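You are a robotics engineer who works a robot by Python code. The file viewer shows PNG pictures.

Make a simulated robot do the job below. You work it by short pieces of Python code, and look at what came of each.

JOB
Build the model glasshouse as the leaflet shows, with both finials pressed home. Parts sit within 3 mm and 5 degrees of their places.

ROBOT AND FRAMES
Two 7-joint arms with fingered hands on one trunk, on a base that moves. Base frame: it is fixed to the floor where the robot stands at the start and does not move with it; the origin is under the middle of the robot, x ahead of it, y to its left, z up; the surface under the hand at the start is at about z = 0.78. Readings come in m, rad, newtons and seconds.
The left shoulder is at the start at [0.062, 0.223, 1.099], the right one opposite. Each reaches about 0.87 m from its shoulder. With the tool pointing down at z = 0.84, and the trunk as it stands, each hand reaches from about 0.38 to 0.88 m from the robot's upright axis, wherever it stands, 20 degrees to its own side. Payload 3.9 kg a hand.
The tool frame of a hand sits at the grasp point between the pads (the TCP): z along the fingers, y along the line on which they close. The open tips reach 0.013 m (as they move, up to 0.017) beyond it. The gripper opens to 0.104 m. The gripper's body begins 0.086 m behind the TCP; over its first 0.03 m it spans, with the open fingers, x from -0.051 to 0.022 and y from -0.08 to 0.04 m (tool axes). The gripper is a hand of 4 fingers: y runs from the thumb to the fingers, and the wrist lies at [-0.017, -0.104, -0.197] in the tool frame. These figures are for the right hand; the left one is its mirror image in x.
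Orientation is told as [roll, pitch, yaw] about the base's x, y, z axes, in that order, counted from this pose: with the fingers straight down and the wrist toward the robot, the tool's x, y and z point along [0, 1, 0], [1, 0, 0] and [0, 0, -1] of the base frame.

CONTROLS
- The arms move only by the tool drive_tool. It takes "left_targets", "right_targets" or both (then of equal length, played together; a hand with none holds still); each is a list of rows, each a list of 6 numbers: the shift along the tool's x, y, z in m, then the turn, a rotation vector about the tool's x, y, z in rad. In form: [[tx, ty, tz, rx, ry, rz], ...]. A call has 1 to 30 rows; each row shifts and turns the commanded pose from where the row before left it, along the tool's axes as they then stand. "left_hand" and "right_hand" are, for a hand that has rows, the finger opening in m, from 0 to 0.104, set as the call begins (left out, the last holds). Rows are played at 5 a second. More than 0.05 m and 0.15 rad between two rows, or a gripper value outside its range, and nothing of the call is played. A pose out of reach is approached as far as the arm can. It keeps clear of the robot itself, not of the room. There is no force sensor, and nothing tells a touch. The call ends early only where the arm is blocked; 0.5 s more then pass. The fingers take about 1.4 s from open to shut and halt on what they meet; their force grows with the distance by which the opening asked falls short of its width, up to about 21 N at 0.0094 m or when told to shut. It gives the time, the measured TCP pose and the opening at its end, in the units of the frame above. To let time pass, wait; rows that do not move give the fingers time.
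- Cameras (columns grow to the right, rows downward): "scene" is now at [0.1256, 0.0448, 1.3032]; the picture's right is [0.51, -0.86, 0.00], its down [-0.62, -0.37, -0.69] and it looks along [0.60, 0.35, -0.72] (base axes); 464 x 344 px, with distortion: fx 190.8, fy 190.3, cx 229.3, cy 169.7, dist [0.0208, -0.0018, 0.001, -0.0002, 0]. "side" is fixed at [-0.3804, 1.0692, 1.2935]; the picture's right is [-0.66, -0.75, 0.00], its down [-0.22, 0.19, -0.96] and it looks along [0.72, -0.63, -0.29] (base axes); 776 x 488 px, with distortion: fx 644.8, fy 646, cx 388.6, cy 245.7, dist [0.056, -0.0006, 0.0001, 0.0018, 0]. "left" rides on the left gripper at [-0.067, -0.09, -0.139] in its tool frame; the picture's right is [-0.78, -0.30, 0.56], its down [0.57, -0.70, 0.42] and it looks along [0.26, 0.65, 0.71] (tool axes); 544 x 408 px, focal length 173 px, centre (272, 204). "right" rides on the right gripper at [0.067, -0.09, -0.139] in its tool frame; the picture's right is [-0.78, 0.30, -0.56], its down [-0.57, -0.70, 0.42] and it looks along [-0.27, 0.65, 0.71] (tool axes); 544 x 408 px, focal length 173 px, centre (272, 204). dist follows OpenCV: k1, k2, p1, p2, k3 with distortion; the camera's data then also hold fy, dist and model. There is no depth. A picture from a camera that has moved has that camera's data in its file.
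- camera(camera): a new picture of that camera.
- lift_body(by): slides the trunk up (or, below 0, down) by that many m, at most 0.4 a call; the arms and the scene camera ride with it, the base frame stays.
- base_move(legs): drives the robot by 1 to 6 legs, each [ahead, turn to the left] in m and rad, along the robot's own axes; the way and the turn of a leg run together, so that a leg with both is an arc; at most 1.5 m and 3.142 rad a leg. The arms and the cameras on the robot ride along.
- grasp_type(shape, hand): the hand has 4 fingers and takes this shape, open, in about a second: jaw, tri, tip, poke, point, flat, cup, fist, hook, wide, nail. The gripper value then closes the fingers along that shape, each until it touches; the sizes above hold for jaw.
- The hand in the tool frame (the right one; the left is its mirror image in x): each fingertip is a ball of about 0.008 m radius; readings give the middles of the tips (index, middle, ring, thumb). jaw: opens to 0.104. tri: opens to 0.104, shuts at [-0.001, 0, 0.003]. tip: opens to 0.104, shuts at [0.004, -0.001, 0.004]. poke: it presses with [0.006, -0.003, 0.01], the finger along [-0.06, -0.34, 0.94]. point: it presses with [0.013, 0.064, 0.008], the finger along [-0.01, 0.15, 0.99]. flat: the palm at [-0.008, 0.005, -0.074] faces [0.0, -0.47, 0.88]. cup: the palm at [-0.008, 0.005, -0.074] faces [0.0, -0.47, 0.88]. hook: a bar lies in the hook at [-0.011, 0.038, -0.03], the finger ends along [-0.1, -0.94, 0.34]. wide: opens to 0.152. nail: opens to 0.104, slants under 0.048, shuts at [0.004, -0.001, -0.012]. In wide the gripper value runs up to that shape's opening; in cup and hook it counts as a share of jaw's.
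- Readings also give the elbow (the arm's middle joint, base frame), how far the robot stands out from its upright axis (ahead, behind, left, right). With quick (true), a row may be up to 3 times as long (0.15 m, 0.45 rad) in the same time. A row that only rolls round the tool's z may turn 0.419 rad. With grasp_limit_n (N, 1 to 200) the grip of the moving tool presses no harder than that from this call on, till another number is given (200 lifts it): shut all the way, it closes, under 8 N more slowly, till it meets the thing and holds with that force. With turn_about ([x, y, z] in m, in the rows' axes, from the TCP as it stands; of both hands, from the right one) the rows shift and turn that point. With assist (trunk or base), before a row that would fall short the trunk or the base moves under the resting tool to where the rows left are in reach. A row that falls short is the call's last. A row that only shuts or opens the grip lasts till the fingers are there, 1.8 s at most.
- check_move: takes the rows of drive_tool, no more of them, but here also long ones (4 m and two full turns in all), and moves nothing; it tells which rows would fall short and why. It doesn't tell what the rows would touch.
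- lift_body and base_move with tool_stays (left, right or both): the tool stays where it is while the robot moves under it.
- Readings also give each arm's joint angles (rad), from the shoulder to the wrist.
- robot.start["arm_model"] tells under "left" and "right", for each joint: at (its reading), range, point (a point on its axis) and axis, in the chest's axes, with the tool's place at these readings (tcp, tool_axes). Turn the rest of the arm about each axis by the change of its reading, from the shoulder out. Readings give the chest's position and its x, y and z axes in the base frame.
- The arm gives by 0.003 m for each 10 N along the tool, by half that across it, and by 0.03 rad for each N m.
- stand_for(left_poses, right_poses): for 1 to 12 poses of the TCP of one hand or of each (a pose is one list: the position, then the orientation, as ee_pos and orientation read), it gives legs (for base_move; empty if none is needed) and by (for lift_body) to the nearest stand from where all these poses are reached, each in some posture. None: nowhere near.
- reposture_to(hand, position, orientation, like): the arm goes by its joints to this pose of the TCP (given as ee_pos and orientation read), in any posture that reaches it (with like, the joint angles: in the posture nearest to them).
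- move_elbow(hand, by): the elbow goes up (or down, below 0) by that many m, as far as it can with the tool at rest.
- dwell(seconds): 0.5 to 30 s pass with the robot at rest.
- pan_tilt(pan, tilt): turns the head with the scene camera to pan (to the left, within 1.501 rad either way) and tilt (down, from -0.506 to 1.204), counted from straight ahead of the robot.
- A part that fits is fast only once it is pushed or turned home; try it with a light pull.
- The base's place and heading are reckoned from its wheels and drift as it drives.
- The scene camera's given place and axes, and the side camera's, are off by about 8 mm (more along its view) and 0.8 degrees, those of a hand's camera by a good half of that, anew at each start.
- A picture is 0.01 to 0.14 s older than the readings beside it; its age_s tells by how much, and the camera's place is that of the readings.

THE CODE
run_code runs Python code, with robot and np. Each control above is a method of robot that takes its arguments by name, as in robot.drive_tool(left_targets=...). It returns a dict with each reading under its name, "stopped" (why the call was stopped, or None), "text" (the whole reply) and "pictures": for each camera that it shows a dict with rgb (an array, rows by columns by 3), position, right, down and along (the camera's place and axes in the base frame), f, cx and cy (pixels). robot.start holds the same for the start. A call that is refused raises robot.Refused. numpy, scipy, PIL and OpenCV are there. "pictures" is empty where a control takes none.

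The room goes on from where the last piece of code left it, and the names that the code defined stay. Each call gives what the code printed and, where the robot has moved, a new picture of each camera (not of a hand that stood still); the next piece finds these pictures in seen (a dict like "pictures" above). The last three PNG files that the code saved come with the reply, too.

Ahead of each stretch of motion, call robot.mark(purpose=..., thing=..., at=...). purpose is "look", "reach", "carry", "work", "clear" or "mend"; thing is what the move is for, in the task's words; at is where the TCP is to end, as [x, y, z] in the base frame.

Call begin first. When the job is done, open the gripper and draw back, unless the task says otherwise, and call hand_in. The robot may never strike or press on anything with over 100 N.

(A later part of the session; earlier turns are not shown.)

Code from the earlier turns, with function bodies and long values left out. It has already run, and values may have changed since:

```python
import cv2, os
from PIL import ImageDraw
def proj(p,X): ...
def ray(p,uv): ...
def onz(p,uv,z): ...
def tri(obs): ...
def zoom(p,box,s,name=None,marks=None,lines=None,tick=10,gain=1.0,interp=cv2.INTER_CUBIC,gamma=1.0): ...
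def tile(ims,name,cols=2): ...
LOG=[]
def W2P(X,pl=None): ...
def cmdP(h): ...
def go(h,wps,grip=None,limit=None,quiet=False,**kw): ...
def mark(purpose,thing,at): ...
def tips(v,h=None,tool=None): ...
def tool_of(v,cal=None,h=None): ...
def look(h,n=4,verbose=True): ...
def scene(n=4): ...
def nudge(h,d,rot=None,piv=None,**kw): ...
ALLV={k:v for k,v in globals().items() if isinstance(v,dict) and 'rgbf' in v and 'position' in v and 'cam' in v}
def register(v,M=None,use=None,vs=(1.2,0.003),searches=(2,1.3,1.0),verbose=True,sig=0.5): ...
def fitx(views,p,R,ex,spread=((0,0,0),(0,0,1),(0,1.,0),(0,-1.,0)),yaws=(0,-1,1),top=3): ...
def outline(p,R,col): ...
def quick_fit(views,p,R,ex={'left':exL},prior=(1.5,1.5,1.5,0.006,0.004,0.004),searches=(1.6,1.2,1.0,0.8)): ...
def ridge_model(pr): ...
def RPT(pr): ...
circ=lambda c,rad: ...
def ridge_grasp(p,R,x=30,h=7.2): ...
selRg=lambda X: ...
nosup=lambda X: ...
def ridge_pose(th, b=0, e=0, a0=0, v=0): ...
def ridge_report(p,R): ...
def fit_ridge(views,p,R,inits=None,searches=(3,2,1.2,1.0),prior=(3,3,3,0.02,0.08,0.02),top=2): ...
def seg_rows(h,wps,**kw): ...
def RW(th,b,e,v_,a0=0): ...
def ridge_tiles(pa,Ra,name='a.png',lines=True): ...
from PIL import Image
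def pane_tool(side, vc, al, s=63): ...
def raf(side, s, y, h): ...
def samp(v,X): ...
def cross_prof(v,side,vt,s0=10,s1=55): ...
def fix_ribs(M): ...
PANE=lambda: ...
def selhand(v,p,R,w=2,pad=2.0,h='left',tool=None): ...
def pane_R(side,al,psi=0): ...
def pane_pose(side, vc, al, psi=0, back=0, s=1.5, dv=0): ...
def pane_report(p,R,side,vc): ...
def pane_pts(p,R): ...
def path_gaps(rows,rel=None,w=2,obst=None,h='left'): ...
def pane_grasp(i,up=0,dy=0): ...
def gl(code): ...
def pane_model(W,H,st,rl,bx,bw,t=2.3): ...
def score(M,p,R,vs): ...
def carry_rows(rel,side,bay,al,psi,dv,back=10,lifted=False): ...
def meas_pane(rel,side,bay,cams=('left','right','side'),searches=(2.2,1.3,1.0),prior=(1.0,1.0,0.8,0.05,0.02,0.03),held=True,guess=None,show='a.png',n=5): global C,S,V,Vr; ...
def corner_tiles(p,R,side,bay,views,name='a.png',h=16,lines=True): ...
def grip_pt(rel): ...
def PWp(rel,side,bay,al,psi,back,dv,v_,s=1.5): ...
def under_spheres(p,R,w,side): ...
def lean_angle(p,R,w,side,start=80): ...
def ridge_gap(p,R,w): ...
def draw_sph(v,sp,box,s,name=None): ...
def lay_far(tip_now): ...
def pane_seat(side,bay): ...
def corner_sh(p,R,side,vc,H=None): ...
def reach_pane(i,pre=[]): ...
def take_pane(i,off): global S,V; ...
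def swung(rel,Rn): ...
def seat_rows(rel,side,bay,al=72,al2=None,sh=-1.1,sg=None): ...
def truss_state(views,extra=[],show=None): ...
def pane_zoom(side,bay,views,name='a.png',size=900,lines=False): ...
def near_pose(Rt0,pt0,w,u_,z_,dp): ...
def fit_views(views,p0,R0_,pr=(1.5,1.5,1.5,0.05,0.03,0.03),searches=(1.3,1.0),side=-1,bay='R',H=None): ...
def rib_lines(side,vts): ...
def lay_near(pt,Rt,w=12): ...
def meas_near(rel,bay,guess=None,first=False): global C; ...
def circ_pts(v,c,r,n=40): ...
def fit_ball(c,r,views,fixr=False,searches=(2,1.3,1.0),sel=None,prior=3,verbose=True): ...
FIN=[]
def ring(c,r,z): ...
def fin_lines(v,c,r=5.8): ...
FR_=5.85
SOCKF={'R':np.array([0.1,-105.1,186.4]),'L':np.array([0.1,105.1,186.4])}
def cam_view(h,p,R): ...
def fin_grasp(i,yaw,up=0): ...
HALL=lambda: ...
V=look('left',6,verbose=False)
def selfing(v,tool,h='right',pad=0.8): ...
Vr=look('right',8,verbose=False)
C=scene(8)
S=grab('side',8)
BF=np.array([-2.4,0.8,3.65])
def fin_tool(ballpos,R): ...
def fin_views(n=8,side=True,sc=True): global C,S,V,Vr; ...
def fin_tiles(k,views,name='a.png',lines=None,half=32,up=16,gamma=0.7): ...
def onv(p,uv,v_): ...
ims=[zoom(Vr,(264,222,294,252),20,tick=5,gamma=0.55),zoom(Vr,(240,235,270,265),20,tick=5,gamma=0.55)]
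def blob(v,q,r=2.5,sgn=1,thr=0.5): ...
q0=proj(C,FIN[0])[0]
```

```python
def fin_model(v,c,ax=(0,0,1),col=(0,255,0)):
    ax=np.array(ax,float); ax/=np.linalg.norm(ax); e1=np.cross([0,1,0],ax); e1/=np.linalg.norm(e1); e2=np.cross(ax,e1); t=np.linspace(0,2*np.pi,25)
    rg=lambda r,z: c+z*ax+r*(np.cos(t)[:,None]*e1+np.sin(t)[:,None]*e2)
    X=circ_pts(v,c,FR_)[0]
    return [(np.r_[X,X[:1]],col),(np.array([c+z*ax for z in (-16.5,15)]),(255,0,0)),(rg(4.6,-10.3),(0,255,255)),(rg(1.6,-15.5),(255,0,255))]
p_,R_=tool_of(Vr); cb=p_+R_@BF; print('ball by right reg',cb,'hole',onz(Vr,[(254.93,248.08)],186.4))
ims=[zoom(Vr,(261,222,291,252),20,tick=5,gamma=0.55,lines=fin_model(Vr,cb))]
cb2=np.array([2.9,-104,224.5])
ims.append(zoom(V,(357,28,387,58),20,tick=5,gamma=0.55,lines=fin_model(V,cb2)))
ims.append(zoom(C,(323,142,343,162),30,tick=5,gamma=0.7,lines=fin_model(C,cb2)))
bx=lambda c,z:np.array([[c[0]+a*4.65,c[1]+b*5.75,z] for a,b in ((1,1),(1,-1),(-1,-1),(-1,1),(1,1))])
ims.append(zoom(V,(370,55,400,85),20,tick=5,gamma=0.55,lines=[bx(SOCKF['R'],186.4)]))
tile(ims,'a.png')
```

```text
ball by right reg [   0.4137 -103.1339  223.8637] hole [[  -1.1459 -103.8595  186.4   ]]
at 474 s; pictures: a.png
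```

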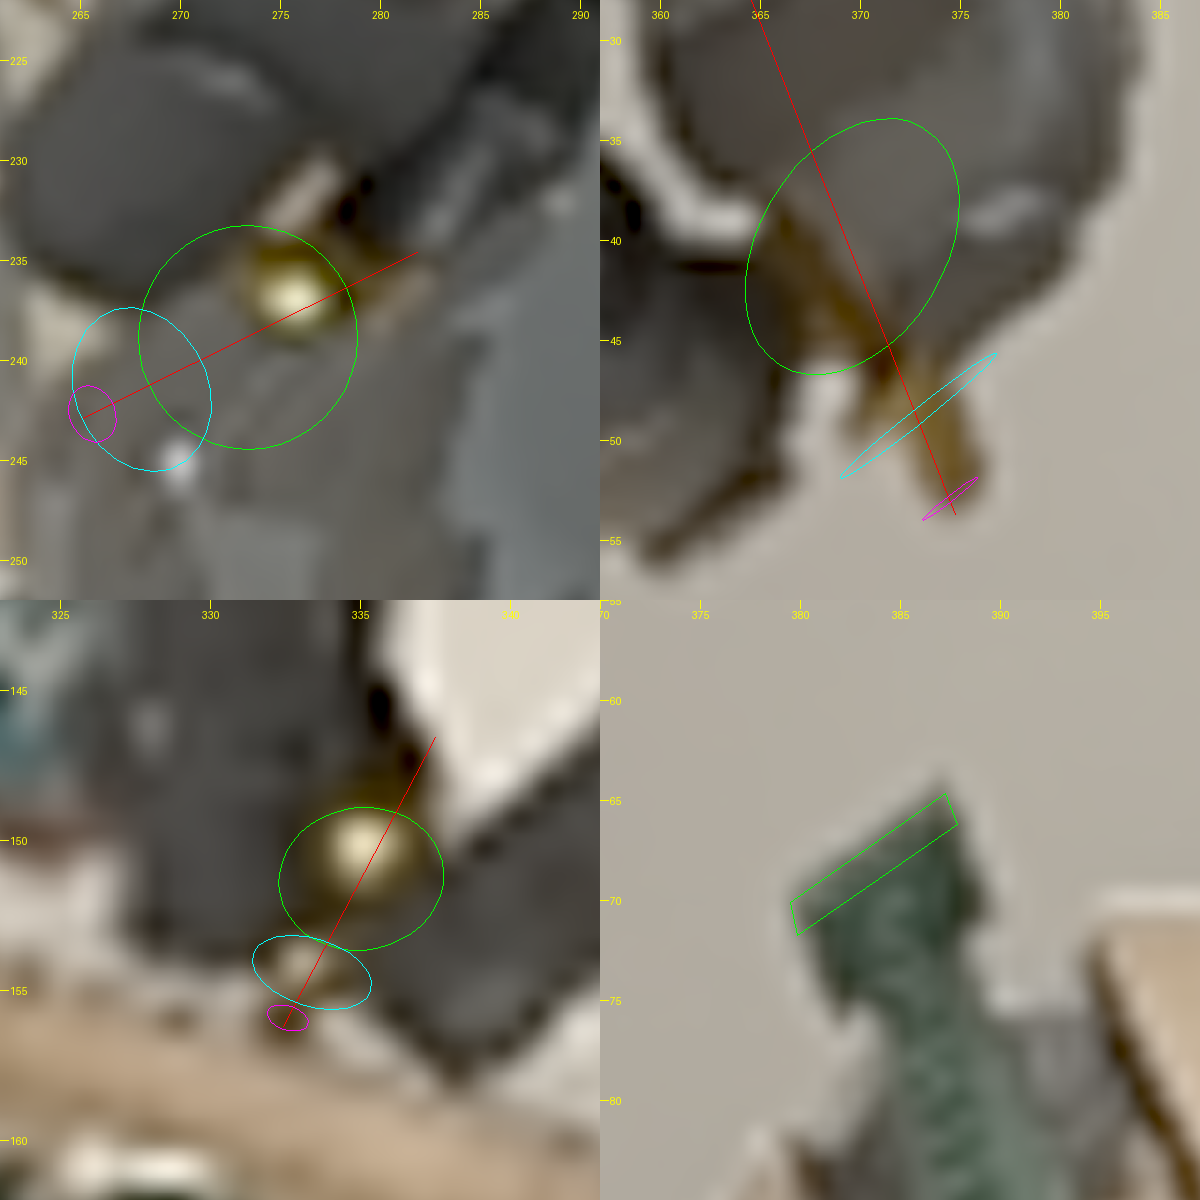

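```python
ALLV['VF0']=V; ALLV['VRF0']=Vr; ALLV['CF0']=C
p_,R_=cmdP('right')
mark('carry','finial',p_+[-2.9,0,-18.5])
go('right',[(p_+[-2.9,0,-8],R_),(p_+[-2.9,0,-18.5],R_)],vmax=6,acc=3,blend=4)
fin_views(side=False)
def fin_show(k,c,name='a.png',ax=(0,0,1),hv=None):
    ims=[]
    for v,h_ in ((V,hv or 16),(C,10),(Vr,16)):
        q=proj(v,SOCKF[k]+[0,0,7])[0]; b=(q[0]-h_,q[1]-h_,q[0]+h_,q[1]+h_)
        ims+=[zoom(v,b,250/h_,tick=5,gamma=0.6),zoom(v,b,250/h_,tick=5,gamma=0.6,lines=fin_model(v,np.array(c,float),ax)+[bx(SOCKF[k],186.4),ring(SOCKF[k],2.3,186.4)])]
    tile(ims[0::2]+ims[1::2],name,3)
fin_show('R',(0,-104,206))
```

```text
t 475.6 stopped None chest z 1.1549
  left cmd [128.4 127.4 156.5] read-cmd [-0.7  0.3 -0.6] mrad [-1.  2. -1.] grip 0.0101 q [ 1.05  1.17 -0.94  1.31  2.36 -0.86 -1.06]
  right cmd [  -6.3 -104.8  209.7] read-cmd [ 0.4 -0.6  0.3] mrad [3. 1. 1.] grip 0.0018 q [ 1.4   1.01 -1.16  1.95  1.54 -0.98  0.21]
left tool [127.02 128.87 155.14] off [-1.41  1.51 -1.39] [-0.9  0.9 -0.3]
right tool [  -4.59 -104.79  210.22] off [1.69 0.01 0.47] [ 6.5  0.4 -0.9]
right tool [  -5.34 -103.75  209.24] off [ 0.94  1.04 -0.51] [ 4.1 -4.7 -1.2]
0.0018 [[0.0073, 0.0055, 0.0043], [-0.0107, 0.0088, 0.0041], [-0.0298, -0.0038, -0.0659], [-0.0006, -0.0108, 0.0025]]
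at 476 s; pictures: scene, right, side, a.png
```

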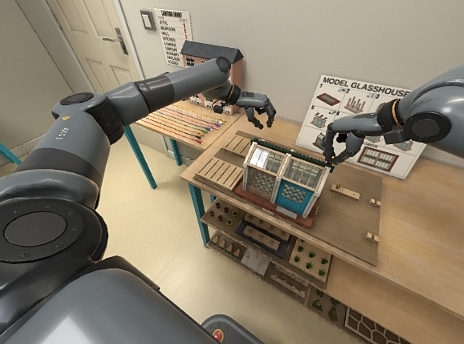

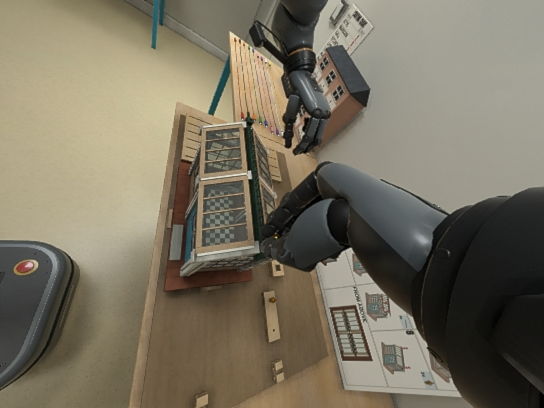

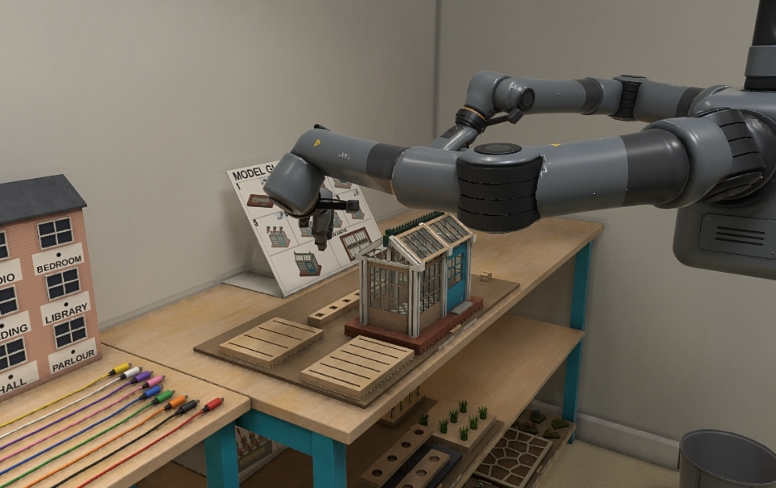

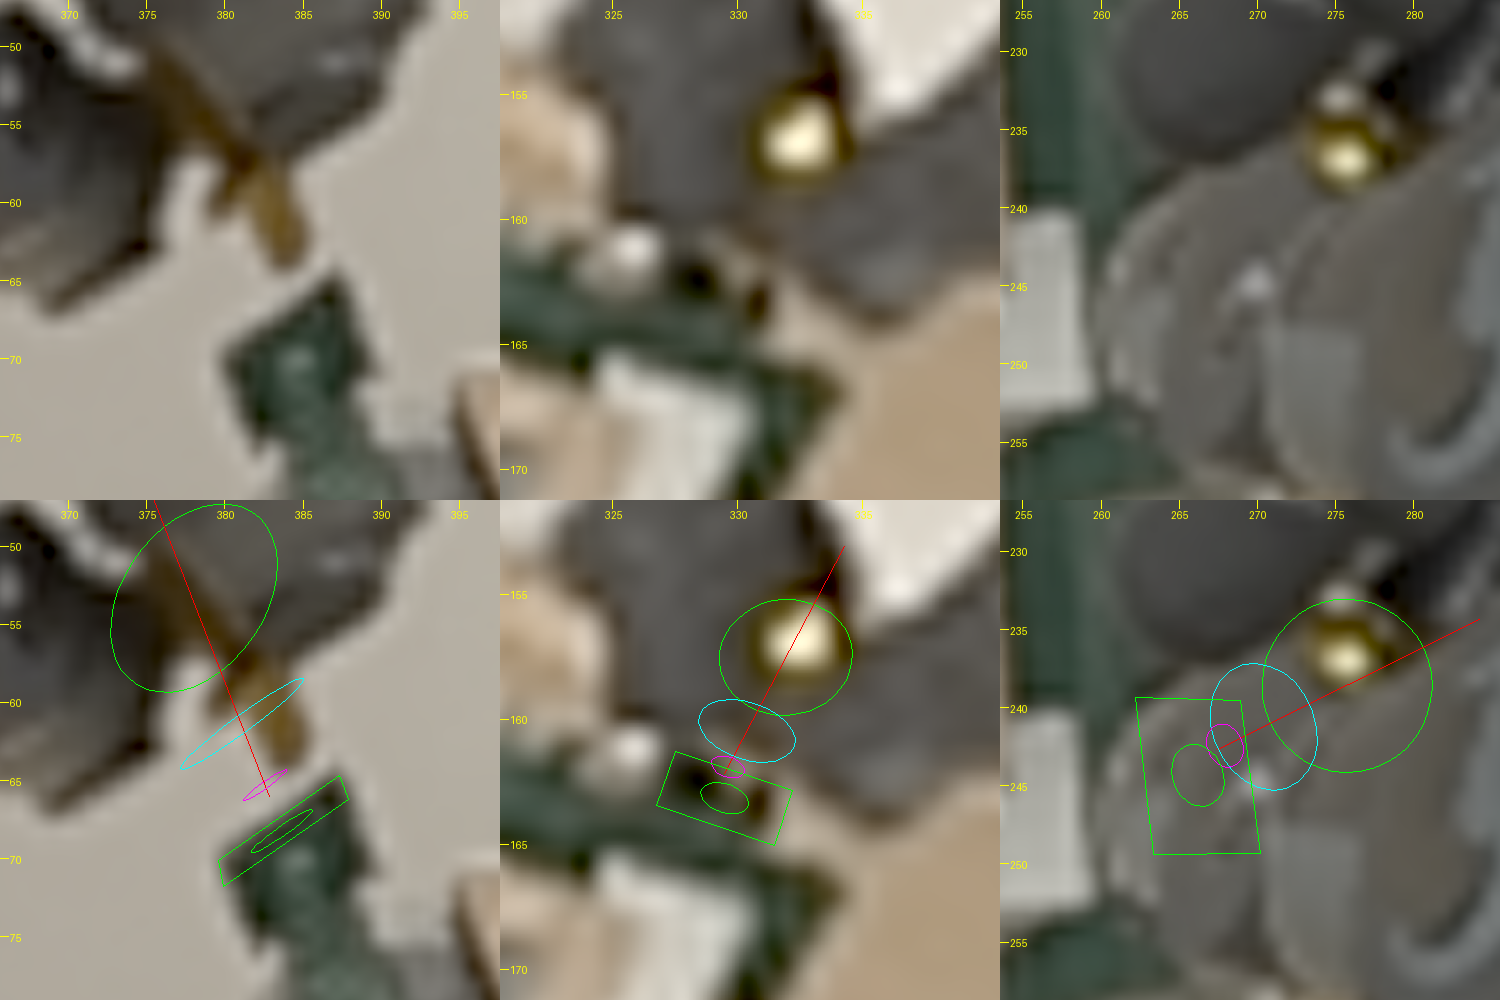

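```python
def readP(h,r=None):
    r=LOG[-1] if r is None else r
    return W2P(np.array(r[h+'_ee_pos'])*1000)
def rect_v(v,v_,ur,zr,s=20,gamma=0.6,name=None,gain=1):
    uu,zz=np.meshgrid(np.arange(ur[0],ur[1],1/s),np.arange(zr[1],zr[0],-1/s)); q=proj(v,np.c_[uu.ravel(),np.full(uu.size,v_),zz.ravel()]).astype(np.float32)
    im=cv2.remap(v['rgbf'],q[:,0].reshape(uu.shape),q[:,1].reshape(uu.shape),cv2.INTER_CUBIC)
    I=Image.fromarray(np.clip(255*(np.clip(im*gain,0,255)/255)**gamma,0,255).astype(np.uint8)); d=ImageDraw.Draw(I)
    for u in range(int(np.ceil(ur[0]/2))*2,int(ur[1]),2): d.line([((u-ur[0])*s,0),((u-ur[0])*s,8)],fill=(255,255,0)); d.text(((u-ur[0])*s-5,9),str(u),fill=(255,255,0))
    for z in range(int(np.ceil(zr[0]/2))*2,int(zr[1]),2): d.line([(0,(zr[1]-z)*s),(8,(zr[1]-z)*s)],fill=(255,255,0)); d.text((10,(zr[1]-z)*s-5),str(z),fill=(255,255,0))
    if name: I.save(name)
    return I
def prof_v(v,v_,z,ur=(-10,10),dz=0.5):
    u=np.arange(ur[0],ur[1],0.1); G=0
    for d in np.linspace(-dz,dz,5):
        q=proj(v,np.c_[u,np.full(len(u),v_),np.full(len(u),z+d)]).astype(np.float32); G=G+cv2.remap(v['rgbf'],q[None,:,0],q[None,:,1],cv2.INTER_CUBIC)[0]/5
    return u,G
def span_v(v,v_,z,u0,w=4.5,ch=2):
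    u,G=prof_v(v,v_,z,(u0-w,u0+w)); g=G[:,ch]; bg=max(g[:5].mean(),g[-5:].mean()); i=np.argmin(g); th=(bg+g[i])/2; k=np.where(g<th)[0]
    return round(float(u[k[0]]+u[k[-1]])/2,2),round(float(u[k[-1]]-u[k[0]]),2)
tile([rect_v(ALLV['VF0'],-105.1,(-14,16),(180,230),16),rect_v(V,-105.1,(-14,16),(180,230),16)],'a.png')
print([span_v(V,-105.1,z,-2) for z in (191.5,192.5,193.5,194.5)],[span_v(V,-105.1,z,0,8) for z in (185,186,186.5)])
print([span_v(ALLV['VF0'],-105.1,z,3) for z in (209,210,211,212)])
print(readP('right',ALLV['VRF0']['read']),readP('right'),ALLV['VRF0']['read']['right_orientation'],LOG[-1]['right_orientation'])
```

```text
[(-2.2, 3.0), (-2.25, 3.1), (-2.2, 3.2), (-2.15, 3.3)] [(-0.05, 9.3), (-0.05, 9.3), (-0.1, 9.2)]
[(2.15, 2.9), (2.25, 3.1), (2.35, 3.3), (2.25, 3.3)]
[  -1.1326 -104.1612  227.4744] [  -5.8714 -105.3584  210.0744] [0.005, 0.0, 1.337] [0.003, 0.001, 1.339]
at 476 s; pictures: a.png
```

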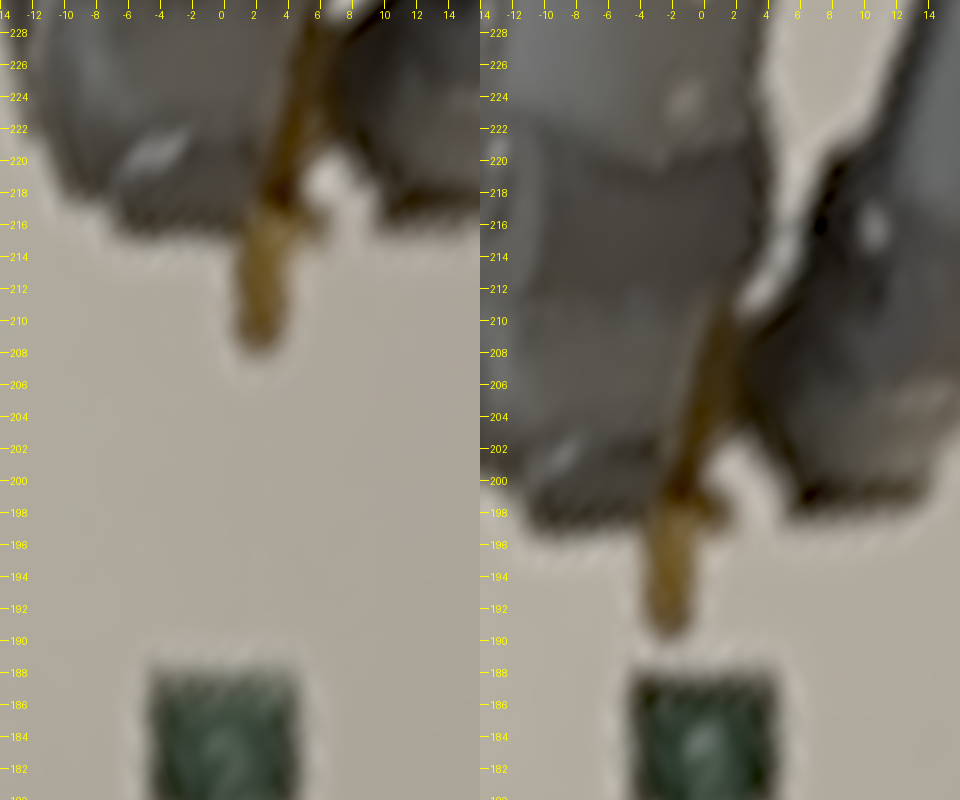

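```python
ALLV['VF1']=V; ALLV['VRF1']=Vr; ALLV['CF1']=C
RTG=readP('right')+[2.15,1.0,0]; print('target reading',RTG)
nudge('right',[1.8,0.6,-1.0],vmax=3,acc=3)
fin_views(side=False)
print(readP('right')-RTG)
rect_v(V,-105.1,(-14,16),(178,212),22,name='a.png')
print([span_v(V,-105.1,z,0) for z in (191.5,192.5,193.5,194.5)],[span_v(V,-105.1,z,0,8) for z in (185,186,186.5)])
```

```text
target reading [  -3.7214 -104.3584  210.0744]
t 476.2 stopped None chest z 1.1549
  left cmd [128.4 127.4 156.5] read-cmd [-0.7  0.3 -0.6] mrad [-1.  2. -1.] grip 0.0101 q [ 1.05  1.17 -0.94  1.31  2.36 -0.86 -1.06]
  right cmd [  -4.5 -104.2  208.7] read-cmd [-1.1 -1.2  1. ] mrad [3. 1. 1.] grip 0.0018 q [ 1.4   1.01 -1.16  1.95  1.54 -0.98  0.21]
left tool [127.03 128.85 155.12] off [-1.4   1.5  -1.41] [-0.9  1.  -0.3]
right tool [  -4.5  -104.8   209.99] off [-0.02 -0.61  1.24] [ 6.6  0.4 -2. ]
right tool [  -5.07 -103.7   208.93] off [-0.59  0.5   0.18] [ 4.1 -4.3 -1.6]
0.0018 [[0.0073, 0.0055, 0.0043], [-0.0107, 0.0088, 0.0041], [-0.0298, -0.0038, -0.0659], [-0.0006, -0.0108, 0.0025]]
[-1.8339 -0.9898 -0.3   ]
[(-1.9, 3.0), (-1.85, 3.1), (-1.75, 3.1), (-1.8, 3.2)] [(-0.05, 9.3), (-0.05, 9.3), (-0.0, 9.2)]
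at 476 s; pictures: scene, side, a.png
```

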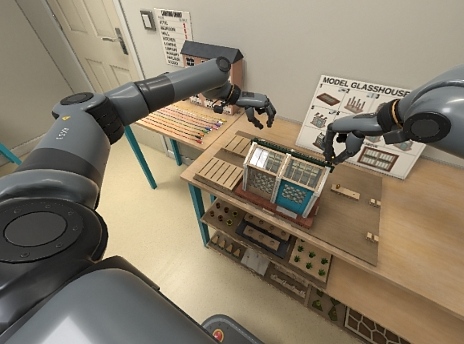

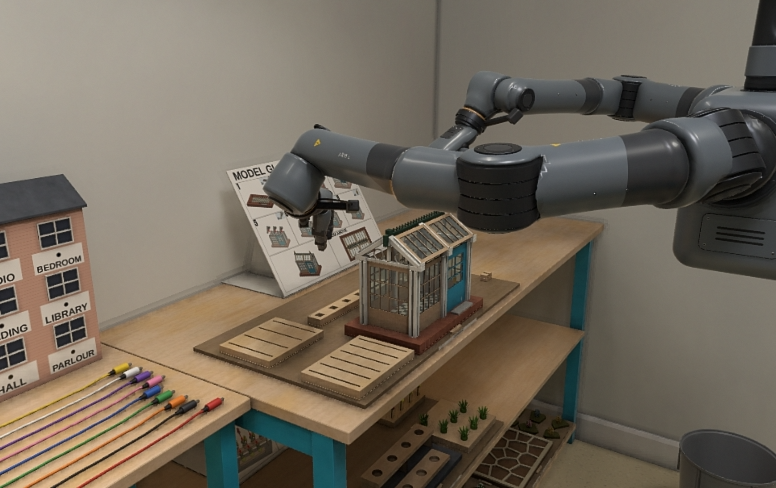

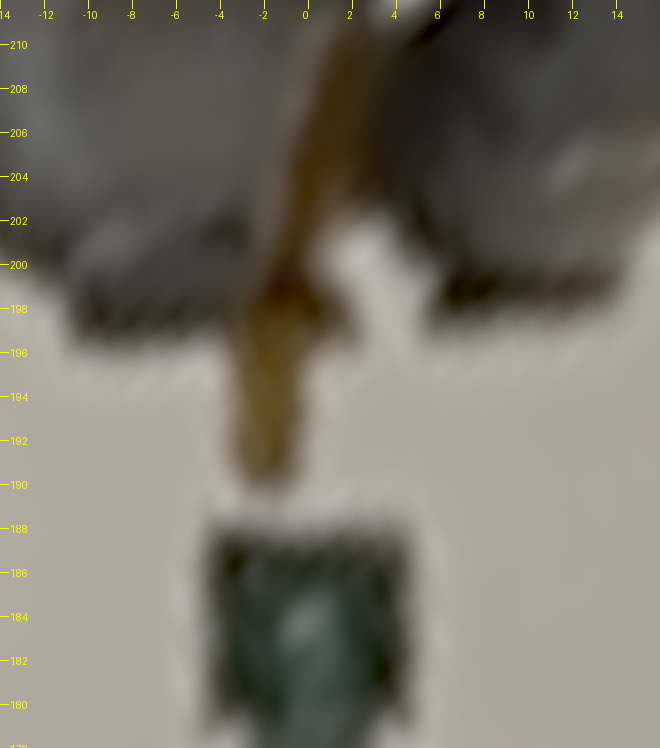

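```python
nudge('right',[1.7,0.8,-1.0],vmax=3,acc=3)
fin_views(side=False)
print(readP('right')-RTG)
rect_v(V,-105.1,(-14,16),(178,212),22,name='a.png')
print([span_v(V,-105.1,z,0) for z in (190.5,191.5,192.5,193.5)],[span_v(V,-105.1,z,0,8) for z in (185,186,186.5)])
```

```text
t 476.9 stopped None chest z 1.1549
  left cmd [128.4 127.4 156.5] read-cmd [-0.7  0.2 -0.7] mrad [-1.  2. -1.] grip 0.0101 q [ 1.05  1.17 -0.94  1.31  2.36 -0.86 -1.06]
  right cmd [  -2.8 -103.4  207.7] read-cmd [-0.5 -0.6 -0.5] mrad [3. 1. 1.] grip 0.0018 q [ 1.4   1.   -1.16  1.94  1.53 -0.97  0.21]
left tool [127.05 128.84 155.08] off [-1.38  1.49 -1.45] [-1.   1.  -0.3]
right tool [  -1.77 -103.14  207.96] off [1.01 0.25 0.21] [4.8 0.2 2.1]
right tool [  -3.   -102.53  207.18] off [-0.22  0.86 -0.57] [ 4.  -5.5 -0.3]
0.0018 [[0.0073, 0.0055, 0.0043], [-0.0107, 0.0088, 0.0041], [-0.0298, -0.0038, -0.0659], [-0.0006, -0.0108, 0.0025]]
[ 0.4335  0.3174 -2.8   ]
[(0.25, 3.1), (0.35, 3.1), (0.4, 3.4), (0.5, 3.4)] [(-0.05, 9.1), (-0.05, 9.3), (-0.05, 9.3)]
at 477 s; pictures: scene, side, a.png
```

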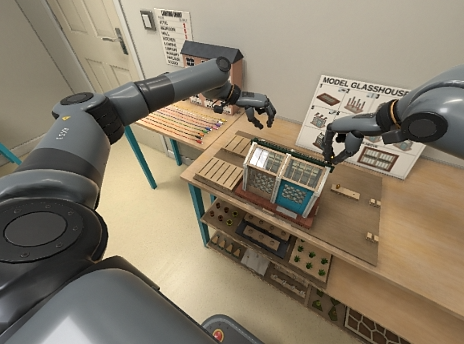

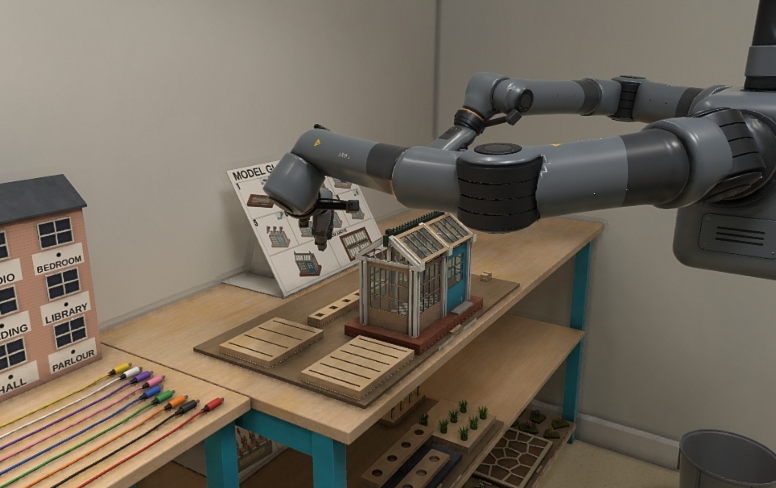

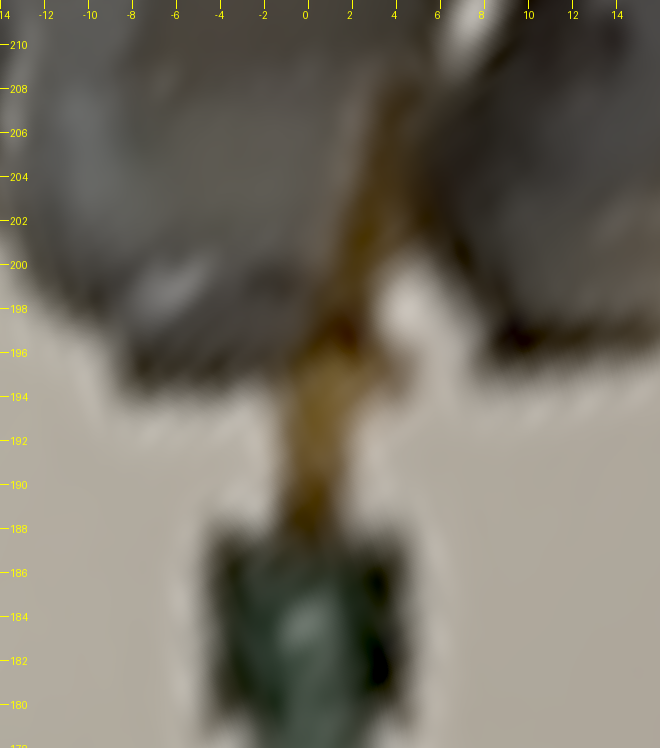

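```python
ALLV['VF2']=V; ALLV['VRF2']=Vr; ALLV['CF2']=C
mark('work','finial',cmdP('right')[0]+[-0.4,-0.4,-3.5])
nudge('right',[-0.4,-0.4,-3.5],vmax=1.5,acc=2)
fin_views(side=False)
print(readP('right')-RTG)
tile([rect_v(V,-105.1,(-14,16),(178,212),18),zoom(Vr,(255,222,295,262),15.3,tick=5,gamma=0.55),zoom(ALLV['VRF2'],(255,222,295,262),15.3,tick=5,gamma=0.55)],'a.png',3)
print([span_v(V,-105.1,z,0) for z in (188.8,189.5,190.5)],[span_v(V,-105.1,z,0,8) for z in (184,185,186)])
print(blob(Vr,(275.6,237),2.5),blob(ALLV['VRF2'],(275.6,237),2.5),blob(C,(332,157),2),blob(ALLV['CF2'],(332,157),2))
```

```text
t 478.0 stopped None chest z 1.1549
  left cmd [128.4 127.4 156.5] read-cmd [-0.7  0.2 -0.7] mrad [-1.  2. -1.] grip 0.0101 q [ 1.05  1.17 -0.94  1.31  2.36 -0.86 -1.06]
  right cmd [  -3.2 -103.8  204.2] read-cmd [ 0.7 -1.3  0.1] mrad [3. 1. 1.] grip 0.0018 q [ 1.39  1.   -1.17  1.94  1.53 -0.97  0.21]
left tool [127.06 128.8  155.05] off [-1.36  1.45 -1.48] [-1.   0.8 -0.4]
right tool [  -0.82 -103.71  204.32] off [2.36 0.08 0.07] [ 4.9 -0.3  2.4]
right tool [  -2.21 -103.24  204.06] off [ 0.96  0.55 -0.19] [ 3.9 -5.4 -0.8]
0.0018 [[0.0073, 0.0055, 0.0043], [-0.0107, 0.0088, 0.0041], [-0.0298, -0.0038, -0.0659], [-0.0006, -0.0108, 0.0025]]
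[ 1.2594 -0.7633 -5.7   ]
[(0.6, 3.0), (0.65, 3.1), (0.75, 3.3)] [(0.2, 9.2), (0.25, 9.1), (0.2, 9.0)]
[275.7    236.9623] [275.6632 236.9026] [331.7274 157.7345] [331.775  156.6875]
at 478 s; pictures: scene, right, side, a.png
```

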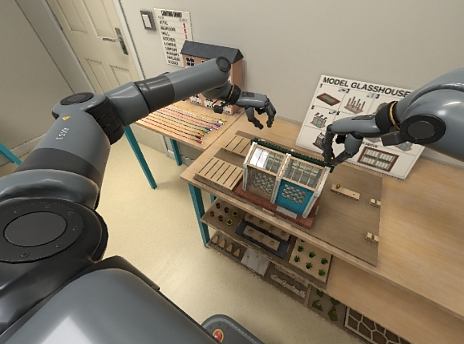

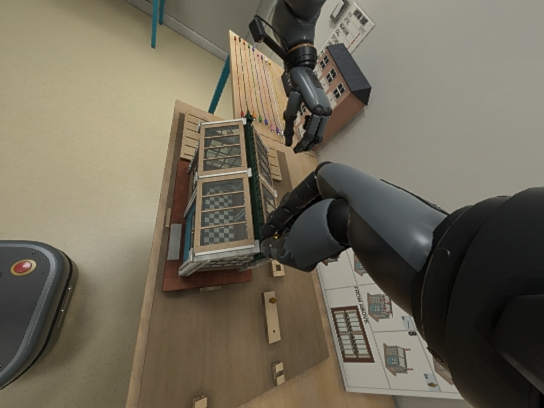

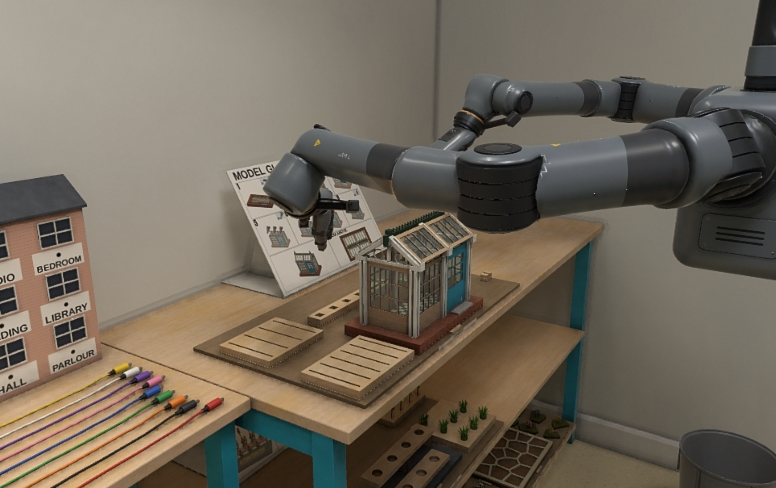

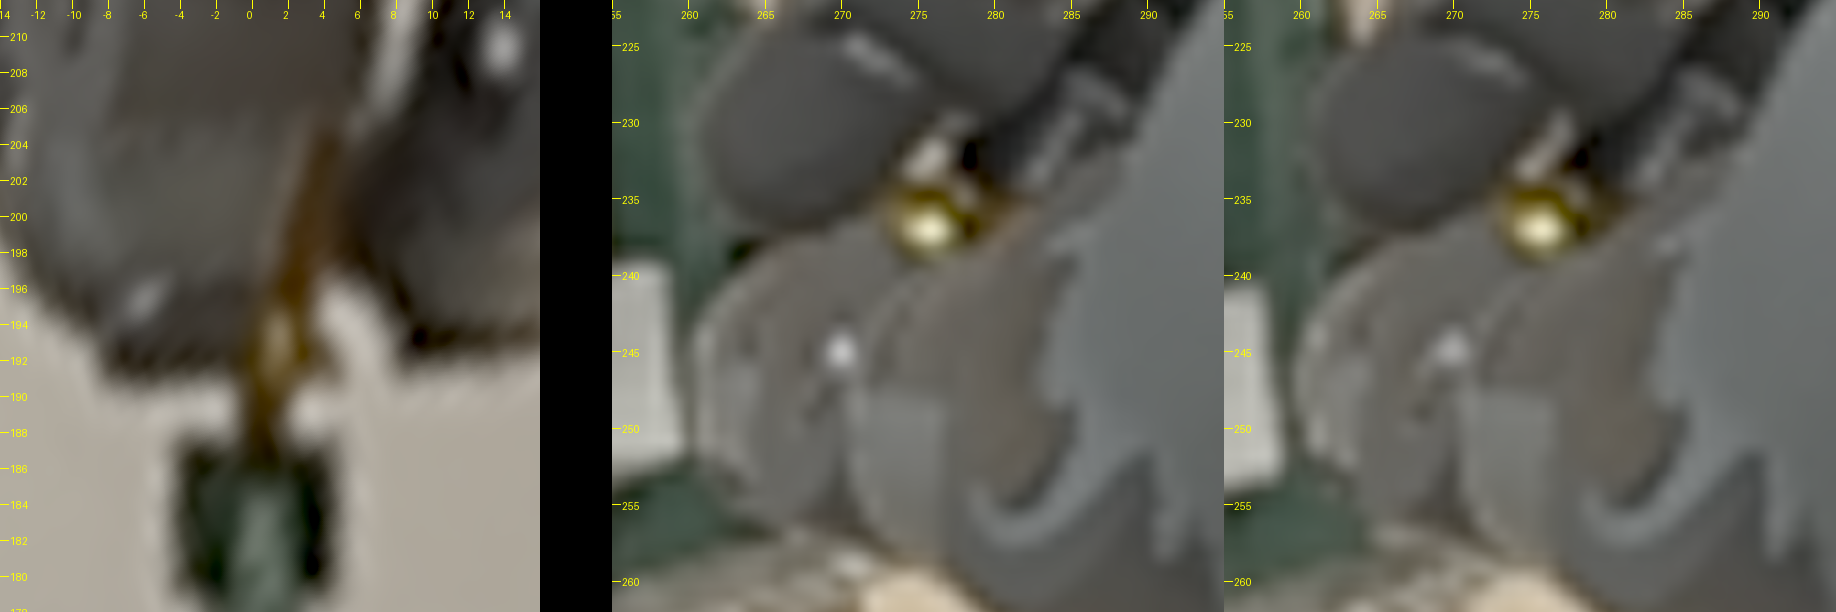

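```python
ALLV['VF3']=V; ALLV['VRF3']=Vr; ALLV['CF3']=C
mark('work','finial',cmdP('right')[0]+[-0.4,0.3,-4.8])
nudge('right',[-0.4,0.3,-4.8],vmax=1.5,acc=2)
def fin_rep(prev='VRF2',vv=-105.1):
    fin_views(side=False)
    print('read',readP('right'),'cmd',cmdP('right')[0])
    tile([rect_v(V,vv,(-14,16),(174,208),18),zoom(Vr,(255,222,295,262),15.3,tick=5,gamma=0.55),zoom(ALLV[prev],(255,222,295,262),15.3,tick=5,gamma=0.55)],'a.png',3)
    print([span_v(V,vv,z,0,8) for z in (182,184,185)])
    print(blob(Vr,(275.6,237),2.5),blob(ALLV[prev],(275.6,237),2.5),blob(C,(331.5,159),2))
fin_rep()
```

```text
t 479.2 stopped None chest z 1.1549
  left cmd [128.4 127.4 156.5] read-cmd [-0.8  0.2 -0.6] mrad [-1.  2. -1.] grip 0.0101 q [ 1.05  1.17 -0.94  1.31  2.36 -0.86 -1.06]
  right cmd [  -3.6 -103.5  199.4] read-cmd [-0.1 -0.8 -0.2] mrad [3. 1. 1.] grip 0.0001 q [ 1.38  1.   -1.17  1.94  1.51 -0.96  0.22]
left tool [126.91 128.79 155.32] off [-1.51  1.44 -1.21] [-0.3  1.  -0. ]
right tool [  -2.89 -103.06  200.02] off [0.69 0.44 0.57] [ 5.8 -0.2 -0.8]
right tool [  -2.93 -102.82  199.29] off [ 0.65  0.67 -0.16] [ 6.  -2.   0.1]
0.0001 [[0.0069, 0.0032, 0.0029], [-0.0109, 0.0034, 0.0028], [-0.0297, -0.0059, -0.061], [-0.0001, -0.0054, 0.0007]]
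read [  -3.6896 -104.3388  199.2744] cmd [  -3.5785 -103.4928  199.45  ]
[(-1.1, 9.0), (-1.25, 9.1), (-1.25, 8.9)]
[277.0706 237.3516] [275.6632 236.9026] [333.7236 158.4243]
at 479 s; pictures: scene, right, side, a.png
```

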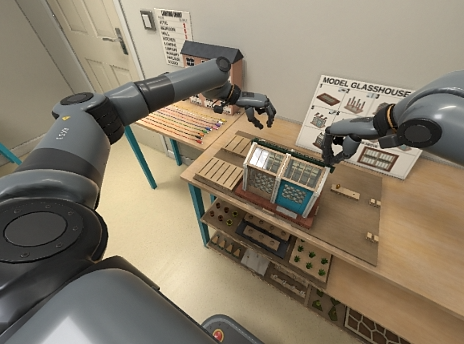

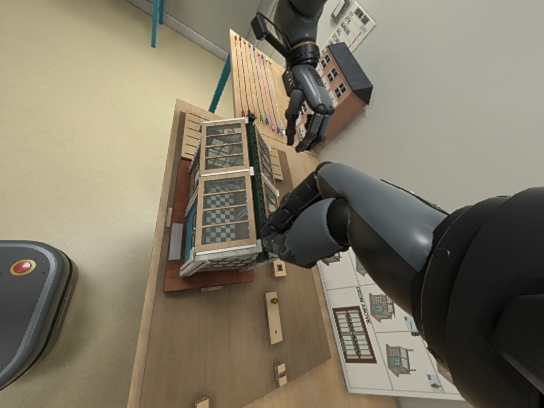

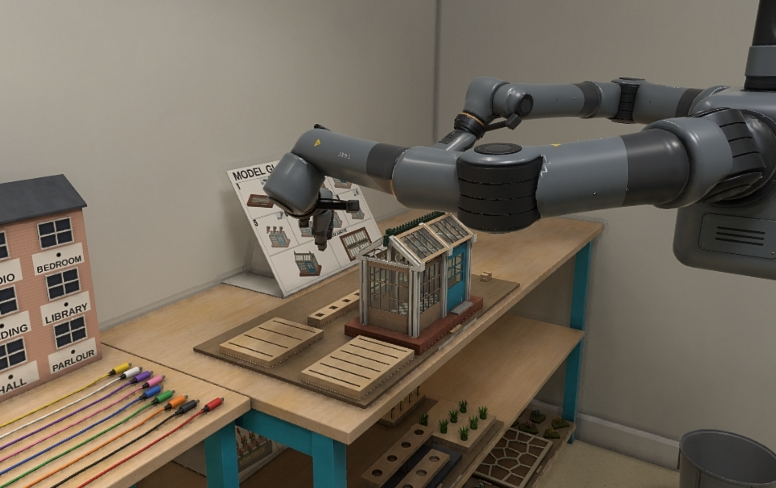

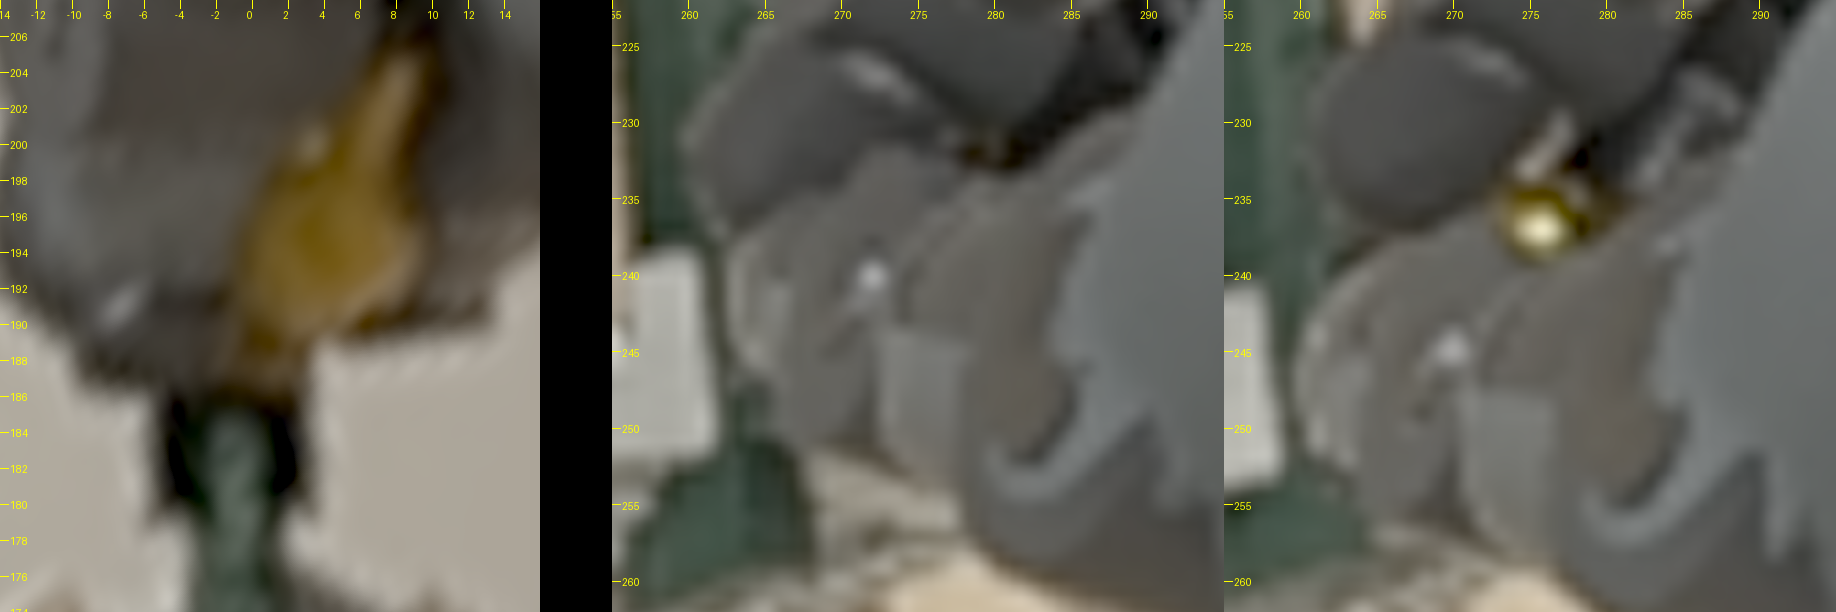

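```python
ALLV['VF4']=V; ALLV['VRF4']=Vr; ALLV['CF4']=C
V2_=look('left',16,verbose=False); register(V2_,HALL(),searches=(3,2,1.3,1.0),verbose=False)
tile([rect_v(V2_,-105.1,(-25,30),(160,225),12,gamma=0.55),zoom(V2_,(355,35,420,100),12,tick=5,gamma=0.55)],'a.png')
C2_=scene(16); register(C2_,HALL(),vs=(1.5,0.003),verbose=False)
tile([zoom(C2_,(312,140,348,176),20,tick=5,gamma=0.55),zoom(ALLV['CF3'],(312,140,348,176),20,tick=5,gamma=0.55)],'b.png')
zoom(Vr,(220,180,320,290),9,'c.png',gamma=0.55)
print(np.round(tips(Vr,'right',tool_of(Vr)),1)); print(np.round(tips(ALLV['VRF3'],'right',tool_of(ALLV['VRF3'])),1))
```

```text
left tool [126.91 128.79 155.31] off [-1.51  1.44 -1.21] [-0.3  1.  -0. ]
[[  -7.3  -96.6  196.4]
 [   8.2 -105.3  196.5]
 [  19.9 -123.   260.2]
 [  -5.5 -107.5  198.6]]
[[  -5.8  -94.8  199.8]
 [  11.5 -101.   200. ]
 [  21.5 -121.5  270. ]
 [  -7.1 -112.9  201.5]]
at 479 s; pictures: a.png, b.png, c.png
```

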